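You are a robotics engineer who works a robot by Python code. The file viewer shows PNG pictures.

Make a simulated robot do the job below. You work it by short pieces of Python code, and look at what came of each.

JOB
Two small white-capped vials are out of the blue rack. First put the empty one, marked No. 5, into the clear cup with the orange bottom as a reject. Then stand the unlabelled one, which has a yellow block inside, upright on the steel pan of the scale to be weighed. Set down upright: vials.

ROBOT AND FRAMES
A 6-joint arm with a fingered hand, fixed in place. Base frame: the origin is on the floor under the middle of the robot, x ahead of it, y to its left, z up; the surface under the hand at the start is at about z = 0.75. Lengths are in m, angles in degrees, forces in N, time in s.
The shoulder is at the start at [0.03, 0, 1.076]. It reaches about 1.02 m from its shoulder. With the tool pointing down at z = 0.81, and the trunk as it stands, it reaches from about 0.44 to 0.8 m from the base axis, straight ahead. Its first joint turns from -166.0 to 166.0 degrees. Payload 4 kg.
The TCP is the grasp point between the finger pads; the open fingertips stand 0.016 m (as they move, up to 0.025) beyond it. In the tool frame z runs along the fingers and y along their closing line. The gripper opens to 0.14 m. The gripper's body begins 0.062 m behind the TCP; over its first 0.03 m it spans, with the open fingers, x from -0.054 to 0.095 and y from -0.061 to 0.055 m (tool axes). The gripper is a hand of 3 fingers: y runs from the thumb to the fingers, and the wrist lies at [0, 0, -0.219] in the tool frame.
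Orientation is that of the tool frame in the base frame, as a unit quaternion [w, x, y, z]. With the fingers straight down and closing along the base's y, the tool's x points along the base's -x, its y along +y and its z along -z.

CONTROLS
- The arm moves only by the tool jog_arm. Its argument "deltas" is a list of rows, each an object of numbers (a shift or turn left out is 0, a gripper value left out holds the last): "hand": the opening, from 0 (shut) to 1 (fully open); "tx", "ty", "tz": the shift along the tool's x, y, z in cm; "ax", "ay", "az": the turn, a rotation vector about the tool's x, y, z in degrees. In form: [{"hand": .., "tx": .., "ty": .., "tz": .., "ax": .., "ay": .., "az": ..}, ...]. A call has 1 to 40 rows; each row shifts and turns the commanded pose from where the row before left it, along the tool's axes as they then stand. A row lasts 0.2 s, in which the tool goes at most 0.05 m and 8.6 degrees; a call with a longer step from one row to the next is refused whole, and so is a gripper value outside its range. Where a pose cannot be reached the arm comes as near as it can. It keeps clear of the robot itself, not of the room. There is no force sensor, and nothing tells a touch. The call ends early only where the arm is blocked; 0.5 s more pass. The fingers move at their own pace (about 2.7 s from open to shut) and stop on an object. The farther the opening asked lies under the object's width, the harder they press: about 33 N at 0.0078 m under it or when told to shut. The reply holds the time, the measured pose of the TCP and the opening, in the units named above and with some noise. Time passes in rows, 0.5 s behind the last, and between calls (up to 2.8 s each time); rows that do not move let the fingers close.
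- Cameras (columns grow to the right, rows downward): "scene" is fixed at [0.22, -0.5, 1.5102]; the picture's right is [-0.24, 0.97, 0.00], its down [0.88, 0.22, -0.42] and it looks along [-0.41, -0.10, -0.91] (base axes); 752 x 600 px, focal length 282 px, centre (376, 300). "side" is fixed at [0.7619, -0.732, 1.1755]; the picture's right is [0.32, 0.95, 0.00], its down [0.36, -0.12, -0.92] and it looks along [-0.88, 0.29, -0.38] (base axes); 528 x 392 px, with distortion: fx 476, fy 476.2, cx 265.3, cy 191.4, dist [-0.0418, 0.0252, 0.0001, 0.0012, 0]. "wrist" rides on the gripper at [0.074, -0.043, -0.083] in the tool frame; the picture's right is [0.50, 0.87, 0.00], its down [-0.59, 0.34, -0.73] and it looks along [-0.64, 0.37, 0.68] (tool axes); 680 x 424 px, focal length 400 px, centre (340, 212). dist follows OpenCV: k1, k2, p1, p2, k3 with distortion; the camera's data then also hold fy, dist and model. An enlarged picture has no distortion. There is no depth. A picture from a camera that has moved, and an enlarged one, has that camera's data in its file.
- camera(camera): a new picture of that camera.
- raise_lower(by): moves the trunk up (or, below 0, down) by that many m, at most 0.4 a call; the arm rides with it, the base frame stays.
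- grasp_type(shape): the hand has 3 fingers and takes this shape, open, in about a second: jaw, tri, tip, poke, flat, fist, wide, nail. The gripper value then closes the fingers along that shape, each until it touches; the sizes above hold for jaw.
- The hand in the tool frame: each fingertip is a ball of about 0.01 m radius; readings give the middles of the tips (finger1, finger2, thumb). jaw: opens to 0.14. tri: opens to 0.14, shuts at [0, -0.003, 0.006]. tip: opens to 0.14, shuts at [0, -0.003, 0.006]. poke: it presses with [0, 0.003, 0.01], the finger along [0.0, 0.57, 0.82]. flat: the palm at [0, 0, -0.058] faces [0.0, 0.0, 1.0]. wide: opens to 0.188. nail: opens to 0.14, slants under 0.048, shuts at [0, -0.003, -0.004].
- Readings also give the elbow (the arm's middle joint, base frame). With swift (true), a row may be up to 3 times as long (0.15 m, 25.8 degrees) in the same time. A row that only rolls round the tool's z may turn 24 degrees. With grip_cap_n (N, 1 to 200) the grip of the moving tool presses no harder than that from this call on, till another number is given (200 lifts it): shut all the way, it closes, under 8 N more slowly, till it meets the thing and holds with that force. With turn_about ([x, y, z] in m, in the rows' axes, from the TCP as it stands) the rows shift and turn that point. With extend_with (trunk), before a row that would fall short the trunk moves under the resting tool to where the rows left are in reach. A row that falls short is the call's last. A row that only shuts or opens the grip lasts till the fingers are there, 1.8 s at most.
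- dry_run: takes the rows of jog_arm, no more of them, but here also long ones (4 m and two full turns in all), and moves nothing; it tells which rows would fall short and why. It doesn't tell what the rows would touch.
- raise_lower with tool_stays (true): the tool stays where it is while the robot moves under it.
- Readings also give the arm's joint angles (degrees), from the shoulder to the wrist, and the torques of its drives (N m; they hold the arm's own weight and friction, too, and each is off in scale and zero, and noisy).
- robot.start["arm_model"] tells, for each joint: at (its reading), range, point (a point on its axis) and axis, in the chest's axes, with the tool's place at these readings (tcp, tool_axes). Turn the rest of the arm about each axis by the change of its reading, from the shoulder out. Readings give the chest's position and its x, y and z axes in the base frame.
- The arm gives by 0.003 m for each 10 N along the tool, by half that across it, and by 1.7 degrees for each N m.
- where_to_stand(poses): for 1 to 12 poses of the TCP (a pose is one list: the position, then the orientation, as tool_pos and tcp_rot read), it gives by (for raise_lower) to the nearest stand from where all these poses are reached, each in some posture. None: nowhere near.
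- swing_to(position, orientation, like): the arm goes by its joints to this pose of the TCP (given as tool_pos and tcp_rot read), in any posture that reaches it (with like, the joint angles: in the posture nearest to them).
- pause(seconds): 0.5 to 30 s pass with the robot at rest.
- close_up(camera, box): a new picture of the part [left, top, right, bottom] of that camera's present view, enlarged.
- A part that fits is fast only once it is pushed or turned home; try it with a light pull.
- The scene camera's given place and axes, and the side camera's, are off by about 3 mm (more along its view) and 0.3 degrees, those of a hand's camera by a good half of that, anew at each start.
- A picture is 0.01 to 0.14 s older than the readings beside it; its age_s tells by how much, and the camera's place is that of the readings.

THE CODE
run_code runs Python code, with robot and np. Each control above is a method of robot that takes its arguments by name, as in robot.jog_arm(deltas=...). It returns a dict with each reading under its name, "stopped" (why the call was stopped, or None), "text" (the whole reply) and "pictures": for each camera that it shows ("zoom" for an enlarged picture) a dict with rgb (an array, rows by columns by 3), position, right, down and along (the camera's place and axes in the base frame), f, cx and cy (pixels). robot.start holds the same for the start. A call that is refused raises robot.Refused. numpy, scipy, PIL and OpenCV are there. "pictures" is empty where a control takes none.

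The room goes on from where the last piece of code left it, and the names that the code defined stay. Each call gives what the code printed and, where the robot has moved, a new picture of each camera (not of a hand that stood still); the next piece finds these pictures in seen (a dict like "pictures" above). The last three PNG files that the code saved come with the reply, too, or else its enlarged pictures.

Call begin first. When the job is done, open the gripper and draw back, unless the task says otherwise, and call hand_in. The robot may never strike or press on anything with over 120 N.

Request:
begin()

```text
The code runs in /workdir/runs/start0.
time_s: 0.0
tool_pos: [-0.1908, -0.3502, 1.0768]
tcp_rot: [0.0, 0.0, 1.0, 0.0]
grip_width: 0.1402
shape: jaw
fingertips: [[0.0693, 0.0391, 0.0056], [-0.0696, 0.0398, 0.0059], [0.0, -0.0799, 0.0054]]
joint angles: [122.2, 1.6, 0.0, 115.5, 0.0, 90.0, 147.8]
joint torques: [0.5, -8.49, -0.13, -9.05, 0.17, 0.04, 0.02]
elbow: [0.0237, -0.0117, 1.4374]
trunk travel left (down, up): [-0.075, 0.515]
chest position: [0.0003, -0.0007, 1.0756]
chest axes: [[1.0, -0.0004, 0.0], [0.0004, 1.0, 0.0], [0.0, 0.0, 1.0]]
at 0 s; pictures: scene, wrist, side
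```

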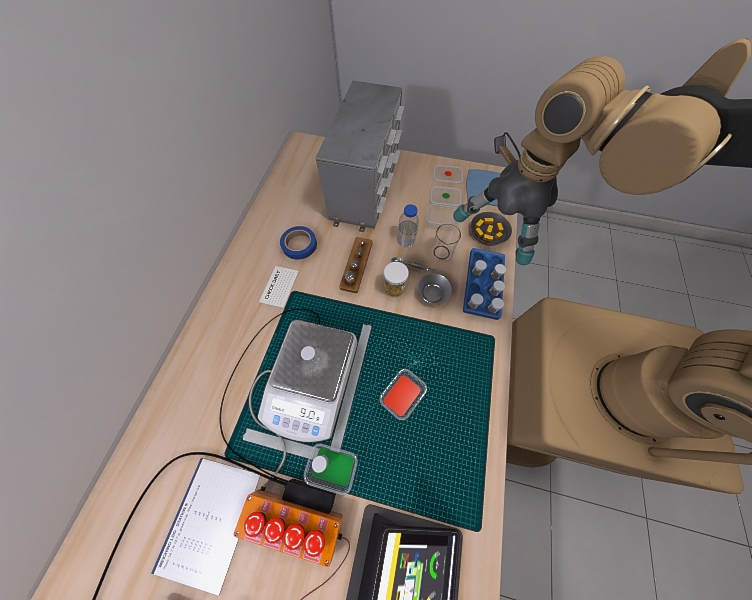

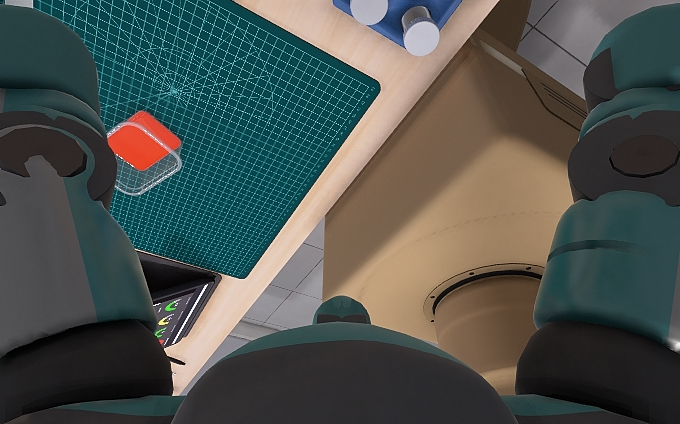

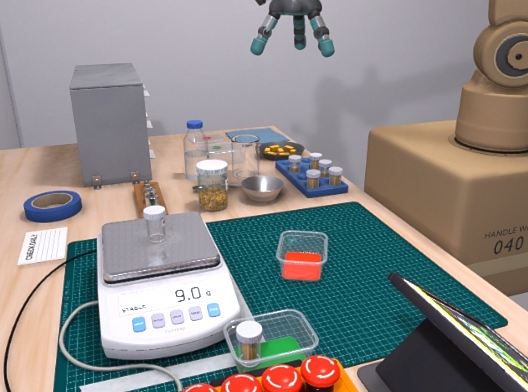

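```python
import json
print({k:v for k,v in robot.start.items() if k not in ('pictures','text')})
for k,p in robot.start['pictures'].items():
    print(k,{a:b for a,b in p.items() if a!='rgb'})
r1=robot.close_up(camera='side',box=[110,180,210,260])
r2=robot.close_up(camera='side',box=[210,290,330,380])
r3=robot.close_up(camera='scene',box=[240,300,440,510])
print(r1['text'])
```

```text
{'stopped': None, 'time_s': 0.0, 'tool_pos': [-0.1908, -0.3502, 1.0768], 'tcp_rot': [0.0, 0.0, 1.0, 0.0], 'grip_width': 0.1402, 'shape': 'jaw', 'fingertips': [[0.0693, 0.0391, 0.0056], [-0.0696, 0.0398, 0.0059], [0.0, -0.0799, 0.0054]], 'joint angles': [122.2, 1.6, 0.0, 115.5, 0.0, 90.0, 147.8], 'joint torques': [0.5, -8.49, -0.13, -9.05, 0.17, 0.04, 0.02], 'elbow': [0.0237, -0.0117, 1.4374], 'trunk travel left (down, up)': [-0.075, 0.515], 'chest position': [0.0003, -0.0007, 1.0756], 'chest axes': [[1.0, -0.0004, 0.0], [0.0004, 1.0, 0.0], [0.0, 0.0, 1.0]], 'arm_model': {'at': [122.22, 1.63, 0.0, 115.48, 0.0, 90.0, 147.81], 'range': [[-164.0, 164.0], [-52.0, 84.0], [0.0, 0.0], [28.0, 167.0], [-164.0, 164.0], [-115.0, 115.0], [-172.0, 172.0]], 'point': [[0.03, 0.0, -0.1654], [0.03, 0.0, 0.0002], [0.0284, -0.0026, 0.1094], [0.0245, -0.0087, 0.3641], [-0.1372, -0.2653, 0.2196], [-0.1905, -0.3499, 0.2196], [-0.1905, -0.3499, 0.1546]], 'axis': [[0.0, 0.0, -1.0], [0.0, 0.0, 0.0], [0.0, 0.0, 0.0], [0.0, 0.0, 0.0], [-0.5332, -0.846, 0.0], [0.846, -0.5332, 0.0], [-0.0001, -0.0001, -1.0]], 'slides': [False, False, False, False, False, False, False], 'tcp': [-0.1905, -0.35, 0.0005], 'tool_axes': [[-1.0, 0.0005, 0.0001], [0.0005, 1.0, -0.0001], [-0.0001, -0.0001, -1.0]]}}
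scene {'position': array([ 0.22  , -0.5   ,  1.5102]), 'right': array([-0.2411,  0.9705,  0.    ]), 'down': array([ 0.8811,  0.2189, -0.4192]), 'along': array([-0.4068, -0.1011, -0.9079]), 'f': 282.1, 'cx': 376.0, 'cy': 300.0, 'age_s': 0.036}
wrist {'position': array([-0.2645, -0.3944,  1.1589]), 'right': array([-4.989e-01,  8.667e-01, -7.000e-04]), 'down': array([0.5879, 0.3391, 0.7344]), 'along': array([ 0.6367,  0.3661, -0.6787]), 'f': 400.2, 'cx': 340.0, 'cy': 212.0, 'age_s': 0.034}
side {'position': array([ 0.7619, -0.732 ,  1.1755]), 'right': array([0.3166, 0.9486, 0.    ]), 'down': array([ 0.3641, -0.1215, -0.9234]), 'along': array([-0.8759,  0.2923, -0.3838]), 'f': 476.0, 'cx': 265.3, 'cy': 191.4, 'fy': 476.2, 'dist': array([-0.0418,  0.0252,  0.0001,  0.0012,  0.    ]), 'model': 'radial', 'age_s': 0.051}
4.88 times; it has an f, cx and cy of its own
at 0 s; pictures: 002_zoom.png, 003_zoom.png, 004_zoom.png
```

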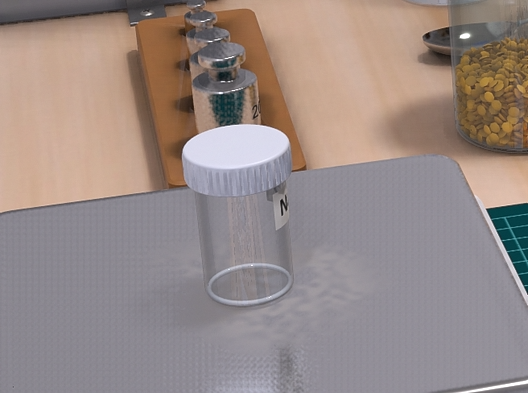

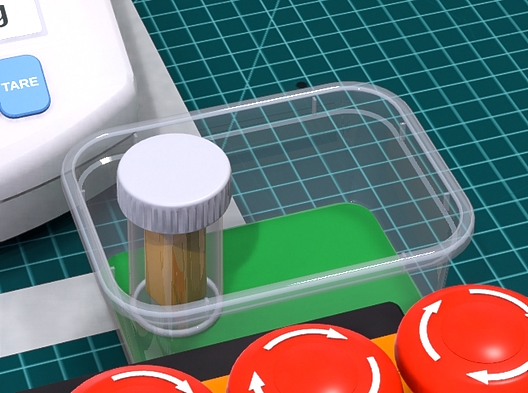

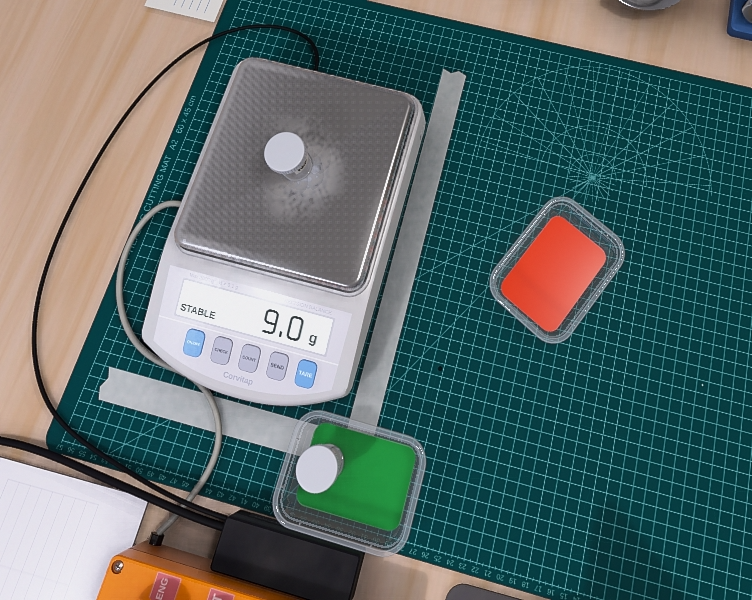

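```python
from PIL import Image, ImageDraw
import cv2
from scipy.spatial.transform import Rotation as Rot
np.set_printoptions(precision=4,suppress=True)
def ray(p,u,v):
    if 'dist' in p and p.get('dist') is not None:
        K=np.array([[p['f'],0,p['cx']],[0,p.get('fy',p['f']),p['cy']],[0,0,1]])
        x,y=cv2.undistortPoints(np.array([[[u,v]]],float),K,np.array(p['dist']))[0,0]
    else:
        x=(u-p['cx'])/p['f'];y=(v-p['cy'])/p['f']
    d=np.array(p['along'])+x*np.array(p['right'])+y*np.array(p['down'])
    return np.array(p['position']),d/np.linalg.norm(d)
def tri(*obs):
    A=np.zeros((3,3));b=np.zeros(3);rs=[ray(*o) for o in obs]
    for o,d in rs:
        M=np.eye(3)-np.outer(d,d);A+=M;b+=M@o
    X=np.linalg.solve(A,b)
    return X,[round(float(np.linalg.norm(np.cross(X-o,d))),4) for o,d in rs]
def onz(p,u,v,z):
    o,d=ray(p,u,v);return o+d*(z-o[2])/d[2]
def proj(p,X):
    d=np.array(X)-p['position'];z=d@p['along']
    return np.array([p['cx']+p['f']*(d@p['right'])/z,p['cy']+p['f']*(d@p['down'])/z])
Z1=r1['pictures']['zoom'];Z2=r2['pictures']['zoom'];Z3=r3['pictures']['zoom']
print({a:b for a,b in Z1.items() if a!='rgb'})
print('capA',tri((Z1,237,147),(Z3,285,152)))
print('capB',tri((Z2,174,170),(Z3,318,468)))
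print('baseA',tri((Z1,250,285),(Z3,297,167)))
r4=robot.close_up(camera='side',box=[260,215,350,290])
r5=robot.close_up(camera='scene',box=[280,420,400,520])
r6=robot.close_up(camera='scene',box=[345,345,465,440])
Z4,Z5,Z6=[r['pictures']['zoom'] for r in (r4,r5,r6)]
```

```text
{'position': array([ 0.7619, -0.732 ,  1.1755]), 'right': array([0.3166, 0.9486, 0.    ]), 'down': array([ 0.3641, -0.1215, -0.9234]), 'along': array([-0.8759,  0.2923, -0.3838]), 'f': 2324.4, 'cx': 780.6, 'cy': 56.0, 'age_s': 0.051}
capA (array([ 0.1036, -0.6864,  0.8803]), [0.0007, 0.0007])
capB (array([ 0.3141, -0.6032,  0.8018]), [0.0, 0.0])
baseA (array([ 0.1046, -0.6864,  0.8336]), [0.0004, 0.0004])
at 0 s; pictures: 005_zoom.png, 006_zoom.png, 007_zoom.png
```

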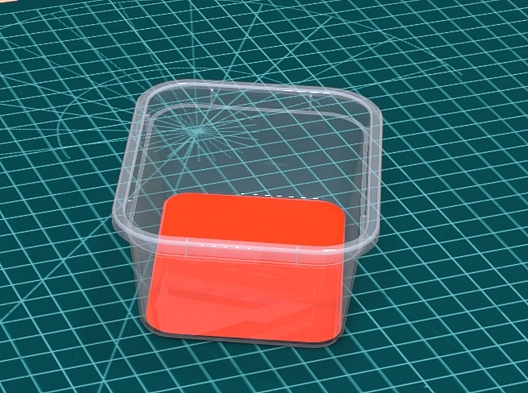

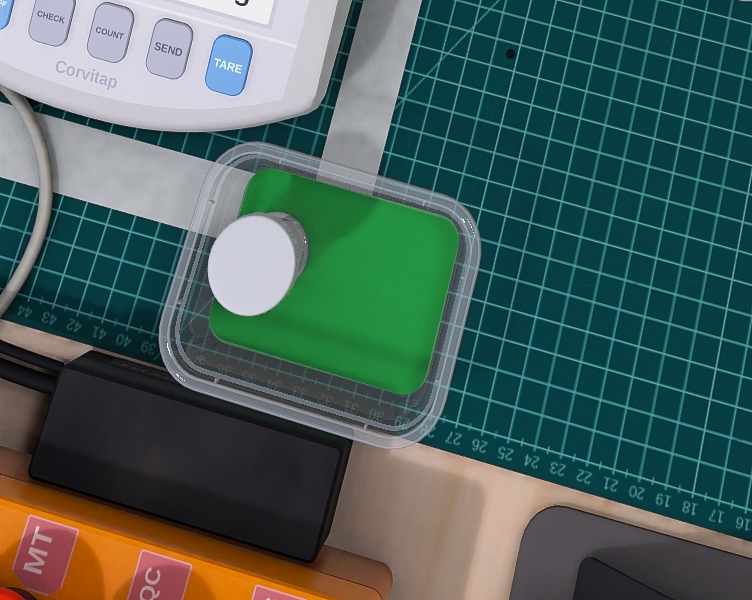

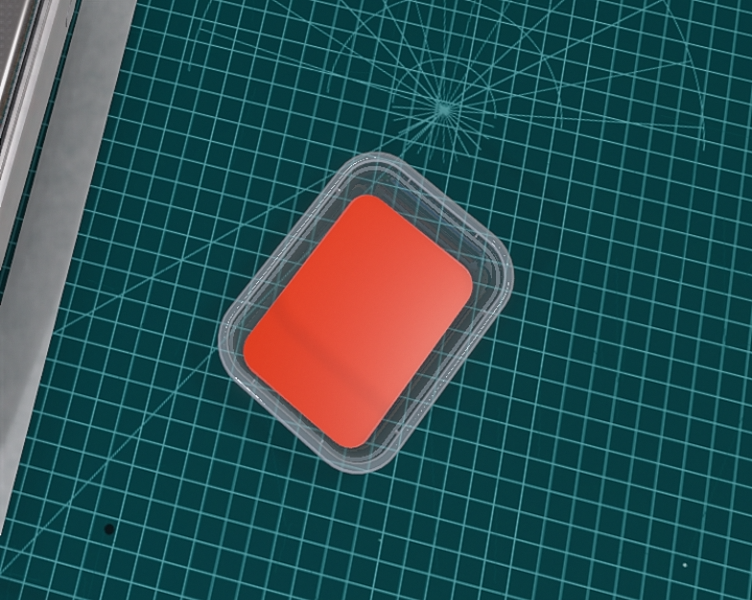

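```python
print('star',tri((Z4,198,130),(Z6,444,108)))
print('orange corners', [onz(Z6,u,v,.753) for u,v in [(365,187),(480,283),(355,456),(236,353)]])
print('orange side', [onz(Z4,u,v,.753) for u,v in [(165,193),(346,202),(338,344),(143,333)]])
for z in (.785,.79,.795,.80,.805):
    print(z,'orange rim scene',[onz(Z6,u,v,z)[:2] for u,v in [(372,133),(531,271),(363,493),(204,341)]])
    print(z,'orange rim side ',[onz(Z4,u,v,z)[:2] for u,v in [(139,77),(385,88),(381,254),(106,238)]])
for z in (.785,.79,.795,.80,.805):
    print(z,'green rim scene',[onz(Z5,u,v,z)[:2] for u,v in [(222,130),(490,198),(430,460),(147,380)]])
    print(z,'green rim side ',[onz(Z2,u,v,z)[:2] for u,v in [(50,131),(385,70),(490,250),(112,330)]])
print('capB',tri((Z2,174,170),(Z5,252,264)))
print('capB dia',np.linalg.norm(onz(Z2,117,170,.802)-onz(Z2,231,170,.802)),np.linalg.norm(onz(Z5,208,264,.802)-onz(Z5,296,264,.802)))
print('capA dia',np.linalg.norm(onz(Z1,182,147,.880)-onz(Z1,292,147,.880)))
print('pan',[onz(Z3,u,v,.833) for u,v in [(238,55),(424,95),(365,297),(170,252)]])
r7=robot.close_up(camera='scene',box=[220,440,480,600])
r8=robot.close_up(camera='side',box=[160,250,528,392])
Z7,Z8=[r['pictures']['zoom'] for r in (r7,r8)]
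```

```text
star (array([ 0.0321, -0.4357,  0.7507]), [0.0006, 0.0006])
orange corners [array([ 0.0732, -0.4625,  0.753 ]), array([ 0.0998, -0.4088,  0.753 ]), array([ 0.1766, -0.4453,  0.753 ]), array([ 0.1505, -0.4999,  0.753 ])]
orange side [array([ 0.0744, -0.4637,  0.753 ]), array([ 0.0994, -0.408 ,  0.753 ]), array([ 0.1771, -0.4462,  0.753 ]), array([ 0.1525, -0.5006,  0.753 ])]
0.785 orange rim scene [array([ 0.0575, -0.4657]), array([ 0.0955, -0.3939]), array([ 0.1903, -0.4421]), array([ 0.1521, -0.513 ])]
0.785 orange rim side  [array([ 0.0494, -0.4643]), array([ 0.0835, -0.3878]), array([ 0.1811, -0.4355]), array([ 0.1463, -0.5107])]
0.79 orange rim scene [array([ 0.0586, -0.466 ]), array([ 0.0964, -0.3946]), array([ 0.1905, -0.4425]), array([ 0.1526, -0.5129])]
0.79 orange rim side  [array([ 0.0585, -0.4677]), array([ 0.0922, -0.3922]), array([ 0.1886, -0.4393]), array([ 0.1542, -0.5135])]
0.795 orange rim scene [array([ 0.0598, -0.4662]), array([ 0.0972, -0.3954]), array([ 0.1907, -0.4429]), array([ 0.153 , -0.5128])]
0.795 orange rim side  [array([ 0.0676, -0.4712]), array([ 0.1009, -0.3966]), array([ 0.196 , -0.4431]), array([ 0.162 , -0.5163])]
0.8 orange rim scene [array([ 0.0609, -0.4664]), array([ 0.0981, -0.3961]), array([ 0.1909, -0.4433]), array([ 0.1535, -0.5127])]
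0.8 orange rim side  [array([ 0.0767, -0.4746]), array([ 0.1096, -0.401 ]), array([ 0.2034, -0.4469]), array([ 0.1699, -0.5192])]
0.805 orange rim scene [array([ 0.062 , -0.4667]), array([ 0.099 , -0.3968]), array([ 0.1911, -0.4437]), array([ 0.154 , -0.5126])]
0.805 orange rim side  [array([ 0.0859, -0.478 ]), array([ 0.1183, -0.4054]), array([ 0.2109, -0.4507]), array([ 0.1778, -0.522 ])]
0.785 green rim scene [array([ 0.2773, -0.6318]), array([ 0.2747, -0.5261]), array([ 0.3593, -0.525 ]), array([ 0.3608, -0.6315])]
0.785 green rim side  [array([ 0.265 , -0.6275]), array([ 0.2689, -0.5209]), array([ 0.3542, -0.5242]), array([ 0.3507, -0.6314])]
0.79 green rim scene [array([ 0.2769, -0.6309]), array([ 0.2743, -0.5259]), array([ 0.3583, -0.5248]), array([ 0.3598, -0.6306])]
0.79 green rim side  [array([ 0.2714, -0.6289]), array([ 0.2752, -0.5236]), array([ 0.3595, -0.5269]), array([ 0.356 , -0.6326])]
0.795 green rim scene [array([ 0.2765, -0.63  ]), array([ 0.2739, -0.5257]), array([ 0.3574, -0.5247]), array([ 0.3589, -0.6297])]
0.795 green rim side  [array([ 0.2778, -0.6302]), array([ 0.2815, -0.5263]), array([ 0.3647, -0.5295]), array([ 0.3612, -0.6339])]
0.8 green rim scene [array([ 0.2761, -0.6291]), array([ 0.2735, -0.5256]), array([ 0.3564, -0.5245]), array([ 0.3579, -0.6288])]
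0.8 green rim side  [array([ 0.2841, -0.6316]), array([ 0.2878, -0.529 ]), array([ 0.3699, -0.5322]), array([ 0.3665, -0.6352])]
0.805 green rim scene [array([ 0.2757, -0.6282]), array([ 0.2732, -0.5254]), array([ 0.3554, -0.5243]), array([ 0.3569, -0.6278])]
0.805 green rim side  [array([ 0.2905, -0.6329]), array([ 0.2941, -0.5317]), array([ 0.3751, -0.5349]), array([ 0.3718, -0.6365])]
capB (array([ 0.3146, -0.6036,  0.8023]), [0.0002, 0.0002])
capB dia 0.03182621514307752 0.031971342981381004
capA dia 0.03330101796808833
pan [array([ 0.0214, -0.7721,  0.833 ]), array([ 0.0173, -0.6   ,  0.833 ]), array([ 0.1894, -0.6005,  0.833 ]), array([ 0.1946, -0.7637,  0.833 ])]
at 0 s; pictures: 008_zoom.png, 009_zoom.png
```

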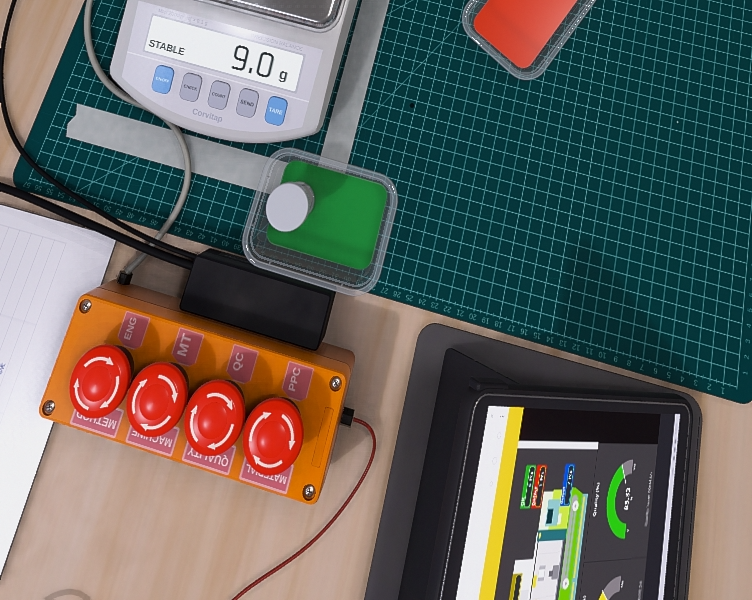

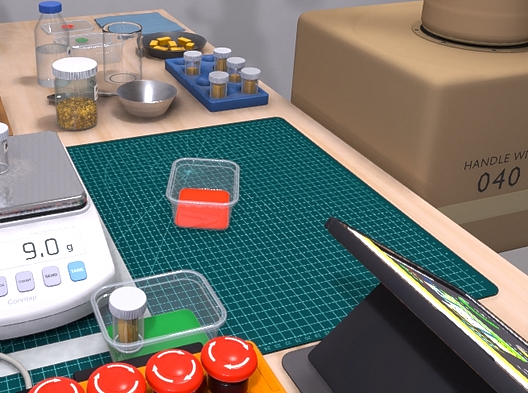

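```python
def Rq(q): return Rot.from_quat([q[1],q[2],q[3],q[0]])
def qR(R):
    x,y,z,w=R.as_quat();return [w,x,y,z]
R0=Rq([0,0,1,0])
def Ryaw(a): return Rot.from_euler('z',a,degrees=True)*R0
last=robot.start
def show(r):
    R=Rq(r['tcp_rot']);e=(R*R0.inv()).as_euler('xyz',degrees=True)
    print('t',r['time_s'],'pos',r['tool_pos'],'rpy',e.round(1),'w',r['grip_width'],'stopped',r['stopped'])
    print('  tips',r['fingertips'],'q',r['joint angles'],'tau',r['joint torques'])
cmdP=np.array(last['tool_pos']);cmdR=Rq(last['tcp_rot'])
def rows_to(P,R,step=0.03,astep=6,P0=None,R0_=None):
    P0=cmdP if P0 is None else P0;Ra=cmdR if R0_ is None else R0_
    dP=np.array(P)-P0;rv=(Ra.inv()*R).as_rotvec()
    n=max(1,int(np.ceil(max(np.linalg.norm(dP)/step,np.degrees(np.linalg.norm(rv))/astep))))
    rows=[];Rc=Ra
    for i in range(n):
        t=Rc.inv().apply(dP/n)*100;a=np.degrees(rv/n)
        rows.append(dict(tx=float(t[0]),ty=float(t[1]),tz=float(t[2]),ax=float(a[0]),ay=float(a[1]),az=float(a[2])))
        Rc=Rc*Rot.from_rotvec(rv/n)
    return rows
def go(P,R=None,step=0.03,astep=6,hand=None,**kw):
    global cmdP,cmdR,last
    R=cmdR if R is None else R
    rows=rows_to(P,R,step,astep)
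    if hand is not None: rows[0]['hand']=hand
    for i in range(0,len(rows),40):
        last=robot.jog_arm(deltas=rows[i:i+40],**kw)
        if last['stopped']:
            print('STOPPED',last['text']);cmdP=np.array(last['tool_pos']);cmdR=Rq(last['tcp_rot']);return last
    cmdP=np.array(P,float);cmdR=R
    show(last);return last
def grip(h,n=1,**kw):
    global last
    last=robot.jog_arm(deltas=[{'hand':h}]+[{}]*(n-1) if n>1 else [{'hand':h}],**kw);show(last);return last
A=np.array([0.104,-0.6864,0.880]);B=np.array([0.3146,-0.6036,0.802]);C=np.array([0.125,-0.454,0.753])
RY=Ryaw(62)
d=robot.dry_run(deltas=rows_to([A[0],A[1],1.0],RY));print(d['text'])
print(robot.where_to_stand(poses=[list(p)+qR(RY) for p in ([A[0],A[1],1.0],[A[0],A[1],0.88],[B[0],B[1],0.80],[C[0],C[1],0.80],[B[0],B[1],0.95])])['text'])
```

```text
every row is in reach
fingertips at the last pose, as now bent (base frame): [[0.036, -0.728, 0.993], [0.101, -0.606, 0.993], [0.175, -0.724, 0.993]]
by: 0.0
at 0 s; pictures: scene, wrist, side
```

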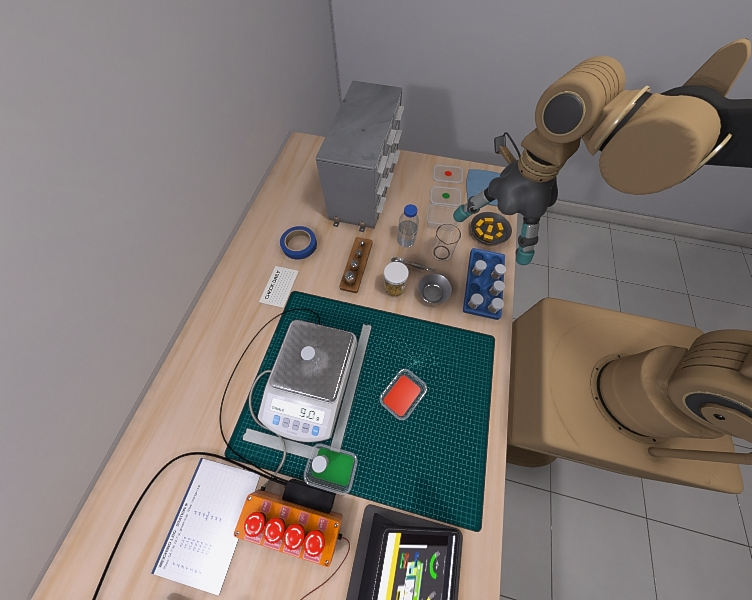

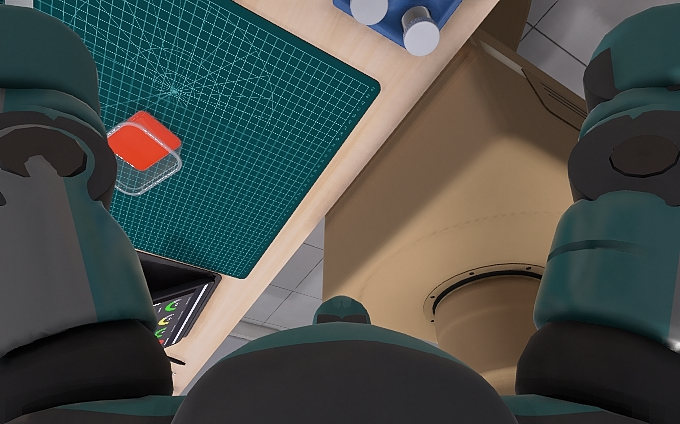

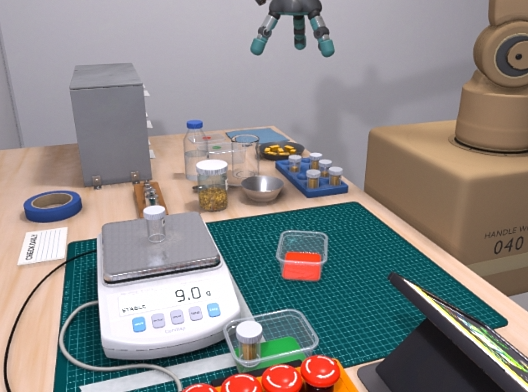

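```python
go([0.0,-0.52,1.077],Ryaw(31))
go([A[0],A[1],0.97],RY)
grip(0.4,3)
r=robot.close_up(camera='side',box=[70,60,260,260]);Zs=r['pictures']['zoom']
```

```text
t 2.3 pos [0.0005, -0.5182, 1.0767] rpy [-0.2  0.2 31.2] w 0.1402 stopped None
  tips [[0.0693, 0.0391, 0.0056], [-0.0696, 0.0398, 0.0059], [0.0, -0.0799, 0.0054]] q [93.3, 17.1, 0.0, 112.2, -0.1, 89.8, 145.7] tau [0.52, -12.28, 0.13, -9.09, 0.2, -0.02, 0.01]
t 4.4 pos [0.1013, -0.6874, 0.9686] rpy [ 0.   0.  62.2] w 0.1402 stopped None
  tips [[0.0693, 0.0391, 0.0056], [-0.0696, 0.0398, 0.0059], [0.0, -0.0799, 0.0054]] q [84.0, 49.7, 0.0, 111.6, 0.0, 90.0, 123.9] tau [0.37, -19.29, 0.07, -9.17, 0.24, -0.02, 0.0]
t 6.9 pos [0.1021, -0.6863, 0.9672] rpy [-0.2  0.1 62. ] w 0.0564 stopped None
  tips [[0.033, 0.0193, 0.0053], [-0.033, 0.0195, 0.0046], [-0.0002, -0.0377, 0.0053]] q [84.0, 49.5, 0.0, 111.8, 0.0, 89.9, 124.0] tau [0.27, -19.53, -0.03, -9.17, 0.17, 0.08, 0.06]
at 7 s; pictures: scene, wrist, side, 016_zoom.png
```

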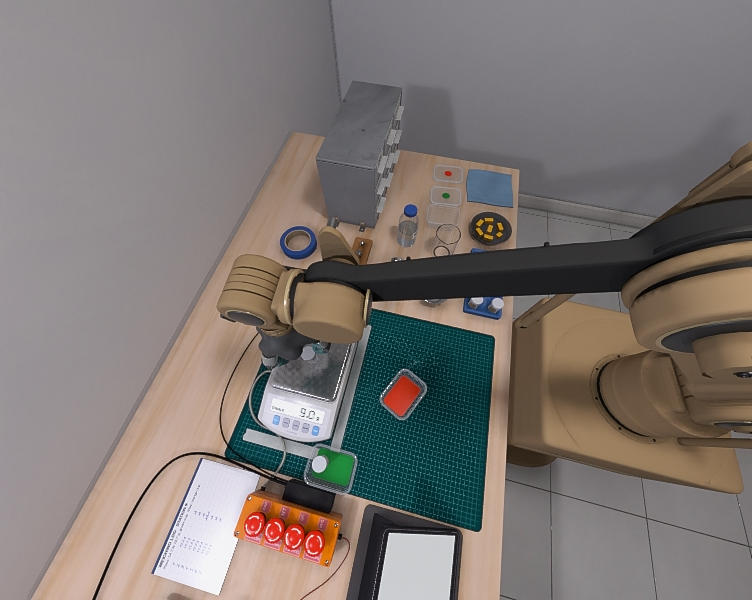

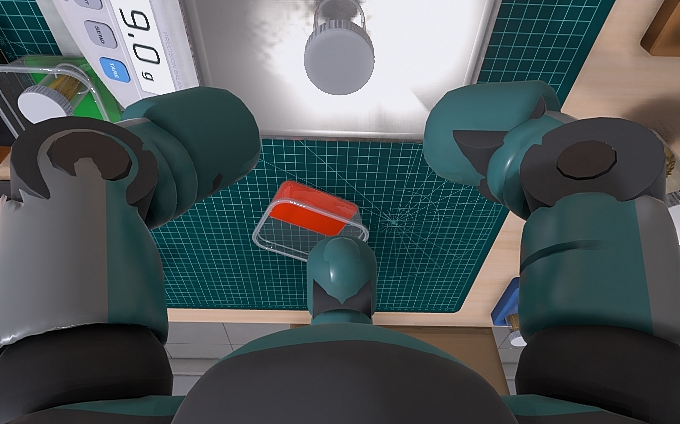

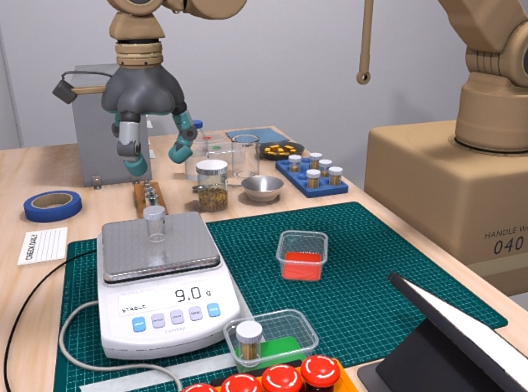

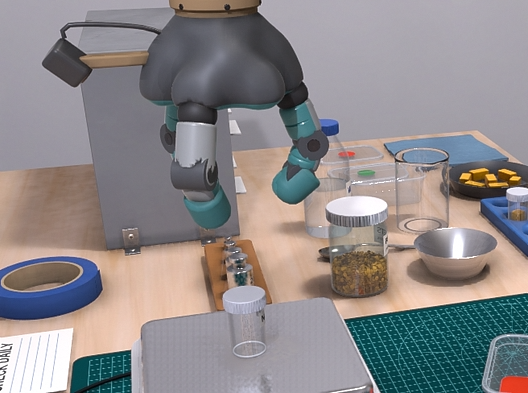

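```python
W=seen['wrist']
print({a:b for a,b in W.items() if a!='rgb'})
r=robot.close_up(camera='wrist',box=[260,0,420,110]);Zw=r['pictures']['zoom']
print(r['tool_pos'] if 'tool_pos' in r else None)
print(proj(Zw,A))
r=robot.close_up(camera='wrist',box=[0,40,160,150]);Zw2=r['pictures']['zoom']
print(proj(Zw2,B))
r=robot.close_up(camera='scene',box=[340,480,500,600])
```

```text
{'position': array([ 0.1049, -0.7715,  1.0509]), 'right': array([-0.9994, -0.0356, -0.0012]), 'down': array([-0.025 ,  0.6789,  0.7337]), 'along': array([-0.0253,  0.7333, -0.6795]), 'f': 400.2, 'cx': 340.0, 'cy': 212.0, 'age_s': 0.043}
None
[323.37   233.2767]
[153.3813 265.8856]
at 7 s; pictures: 018_zoom.png, 019_zoom.png, 020_zoom.png
```

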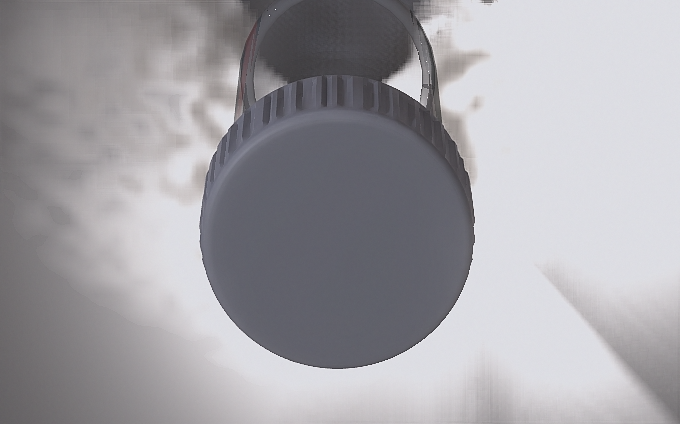

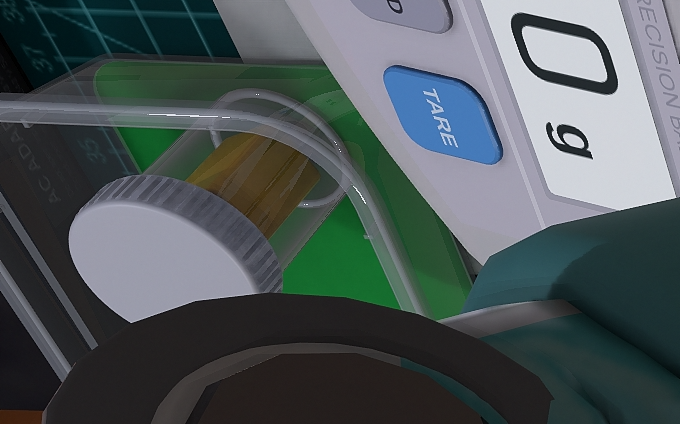

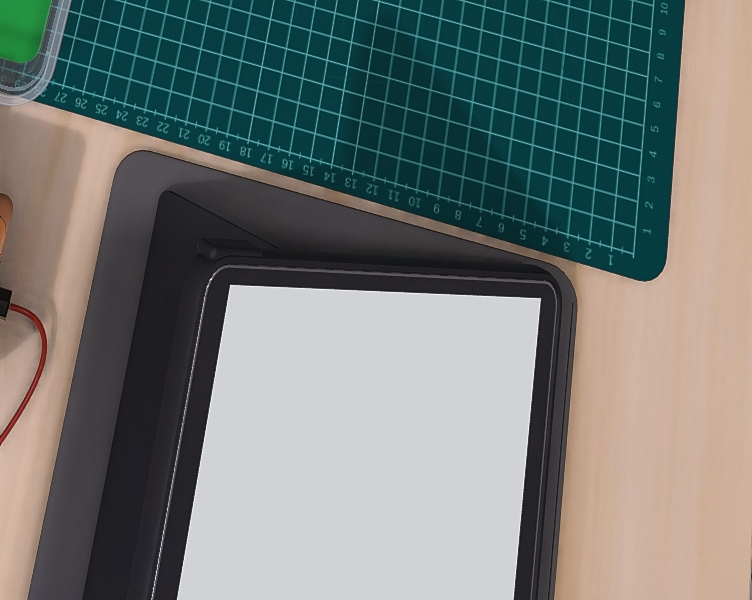

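```python
def sync():
    global cmdP,cmdR
    cmdP=np.array(last['tool_pos']);cmdR=Rq(last['tcp_rot'])
def meas(n=3):
    global last
    ps=[];qs=[]
    for i in range(n):
        r=robot.pause(seconds=0.5);ps.append(r['tool_pos']);qs.append(Rq(r['tcp_rot']).as_quat());last=r
    P=np.mean(ps,0);R=Rot.from_quat(qs).mean()
    print('meas',P,np.std(ps,0),(R*R0.inv()).as_euler('xyz',degrees=True).round(2));return P,R
cmdP,cmdR=meas()
A=np.array([0.103,-0.686,0.880])
go([A[0],A[1],0.905],RY,step=0.015,hand=0.34)
meas()
r=robot.close_up(camera='side',box=[100,150,220,250]);Zs=r['pictures']['zoom']
```

```text
meas [ 0.1021 -0.6863  0.9672] [0. 0. 0.] [-0.2   0.12 62.01]
t 9.9 pos [0.1048, -0.6865, 0.9054] rpy [ 0.3 -0.3 61.9] w 0.0476 stopped None
  tips [[0.0295, 0.0171, 0.0052], [-0.0293, 0.0171, 0.0053], [-0.0001, -0.0345, 0.006]] q [83.8, 54.8, 0.0, 118.5, -0.1, 90.4, 124.2] tau [0.24, -19.52, -0.03, -9.26, 0.17, 0.06, 0.03]
meas [ 0.1048 -0.6869  0.9054] [0. 0. 0.] [ 0.33 -0.33 61.91]
at 11 s; pictures: scene, wrist, side, 028_zoom.png
```

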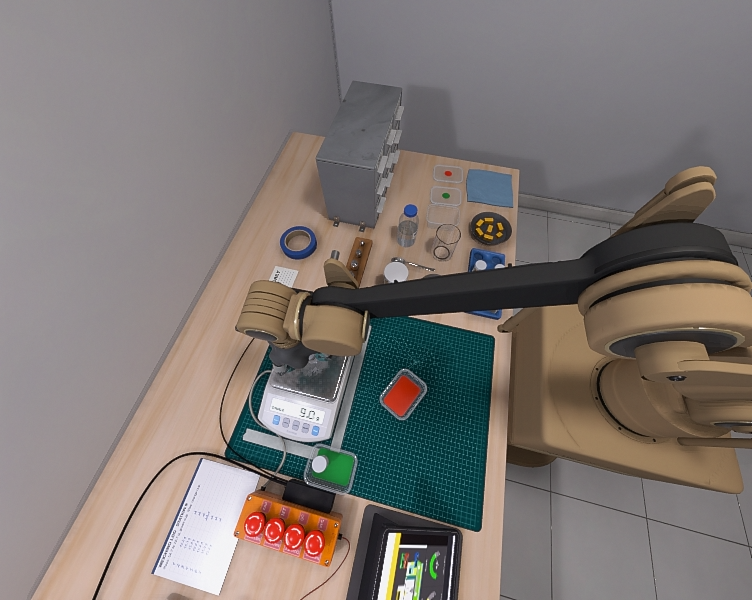

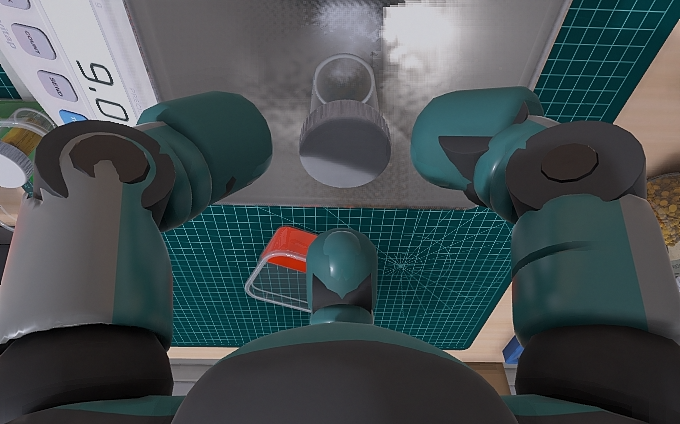

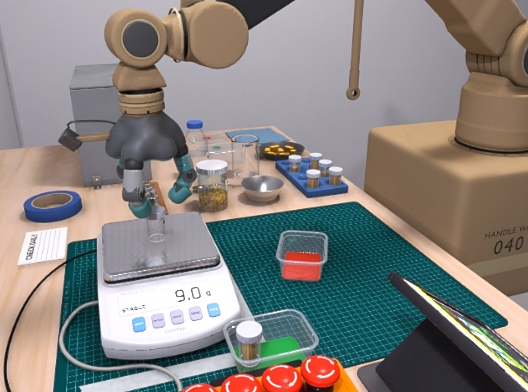

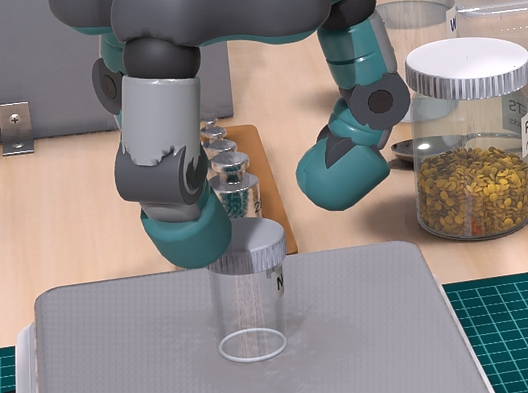

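```python
def overlay(p,pts,name,scale=1):
    im=Image.fromarray(p['rgb']).convert('RGB');d=ImageDraw.Draw(im)
    for X,rad,col in pts:
        u,v=proj(p,X);z=(np.array(X)-p['position'])@p['along'];rr=max(1.5,p['f']*rad/z)
        d.ellipse([u-rr,v-rr,u+rr,v+rr],outline=col)
    if scale!=1: im=im.resize((im.width*scale,im.height*scale),Image.LANCZOS)
    im.save(name)
def ring(X,r,col,n=24): return [(np.array(X)+[r*np.cos(a),r*np.sin(a),0],0,col) for a in np.linspace(0,2*np.pi,n,endpoint=False)]
def tips(r=None):
    r=r or last
    return np.array(r['tool_pos'])+Rq(r['tcp_rot']).apply(np.array(r['fingertips']))
T=tips();print(T)
pts=[(t,0.01,'red') for t in T]+ring(A,0.016,'yellow')+ring(A-[0,0,0.01],0.016,'cyan')
overlay(Zs,pts,'o1.png',2)
r=robot.close_up(camera='wrist',box=[160,40,520,300]);Zw3=r['pictures']['zoom']
overlay(Zw3,pts,'o2.png',2)
```

```text
[[ 0.0758 -0.7048  0.9001]
 [ 0.1035 -0.653   0.9004]
 [ 0.1353 -0.703   0.8992]]
at 11 s; pictures: o1.png, o2.png
```

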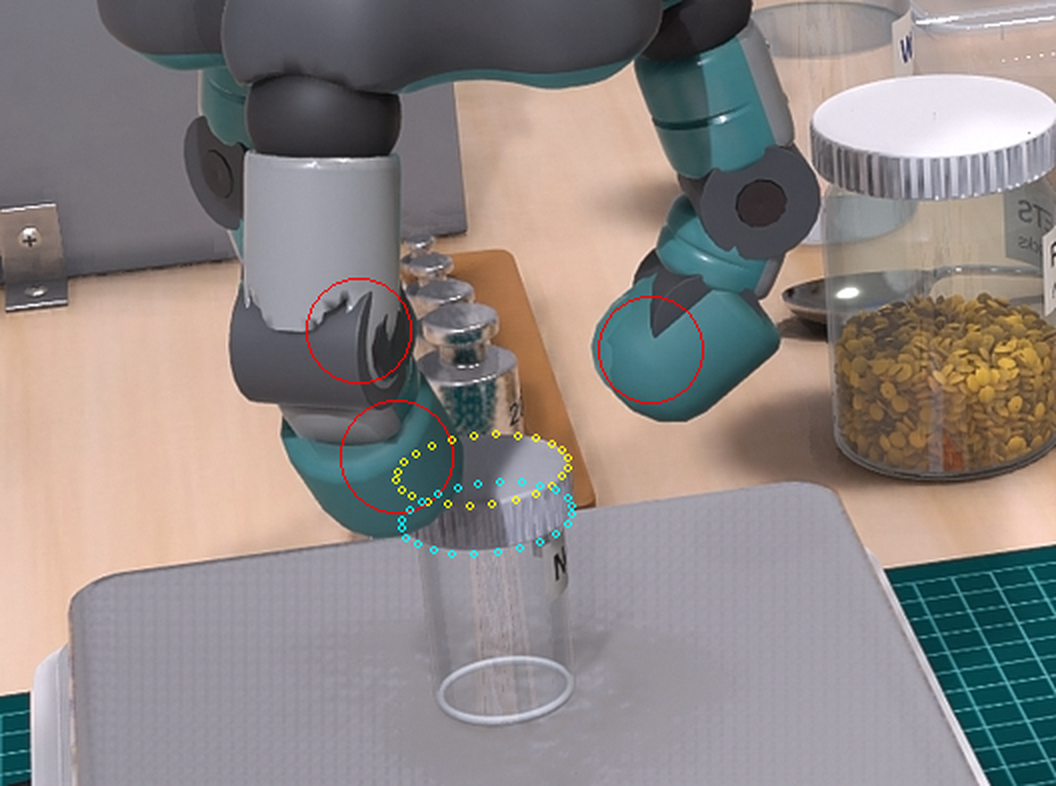

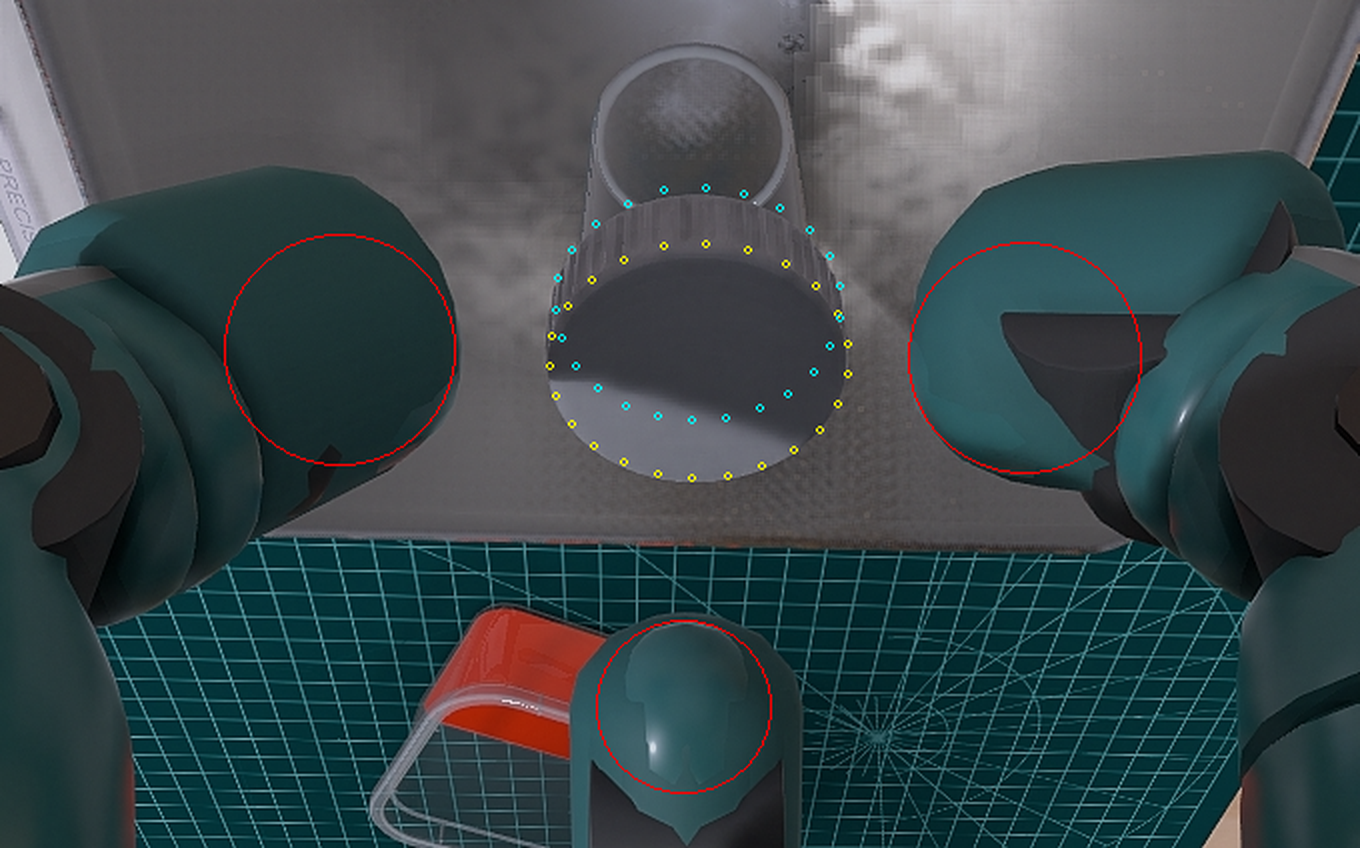

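```python
go([A[0],A[1],0.96],RY,step=0.02)
ims=[];SH={}
for sh in ('tip','nail','jaw'):
    last=robot.grasp_type(shape=sh)
    grip(0.23,3)
    T=tips()
    u,v=proj(robot.start['pictures']['side'],T[1])
    r=robot.close_up(camera='side',box=[int(u-75),int(v-55),int(u+25),int(v+19)]);p=r['pictures']['zoom']
    SH[sh]=(p,T,last)
    overlay(p,[(t,0.01,'red') for t in T],f'sh_{sh}.png',2)
```

```text
t 12.4 pos [0.1043, -0.6874, 0.9626] rpy [ 0.3 -0.3 61.9] w 0.0473 stopped None
  tips [[0.0295, 0.0171, 0.0052], [-0.0293, 0.0171, 0.0053], [-0.0001, -0.0345, 0.006]] q [83.7, 50.6, 0.0, 111.8, 0.0, 90.4, 124.3] tau [0.29, -19.28, 0.25, -9.17, 0.17, 0.12, 0.01]
t 16.2 pos [0.1059, -0.6879, 0.9629] rpy [ 0.3 -0.3 61.9] w 0.0307 stopped None
  tips [[0.0199, 0.0114, 0.0053], [-0.0203, 0.0127, 0.005], [-0.0009, -0.0244, 0.0044]] q [83.8, 50.5, 0.0, 111.9, 0.0, 90.4, 124.2] tau [0.31, -19.52, 0.17, -9.27, 0.13, 0.07, -0.03]
t 19.9 pos [0.1059, -0.6879, 0.9629] rpy [ 0.3 -0.3 61.9] w 0.0314 stopped None
  tips [[0.0224, 0.013, -0.0048], [-0.0215, 0.0129, -0.0052], [0.0001, -0.0263, -0.0047]] q [83.8, 50.5, 0.0, 111.9, 0.0, 90.4, 124.2] tau [0.35, -19.56, 0.03, -9.27, 0.16, 0.08, 0.04]
t 23.8 pos [0.1059, -0.6879, 0.9629] rpy [ 0.3 -0.3 61.9] w 0.0327 stopped None
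  tips [[0.022, 0.0133, 0.0051], [-0.0216, 0.0125, 0.0053], [-0.0002, -0.0262, 0.0042]] q [83.8, 50.5, 0.0, 111.9, 0.0, 90.4, 124.2] tau [0.32, -19.25, -0.02, -9.36, 0.15, 0.08, 0.01]
at 24 s; pictures: scene, wrist, side, sh_tip.png, sh_nail.png, sh_jaw.png
```

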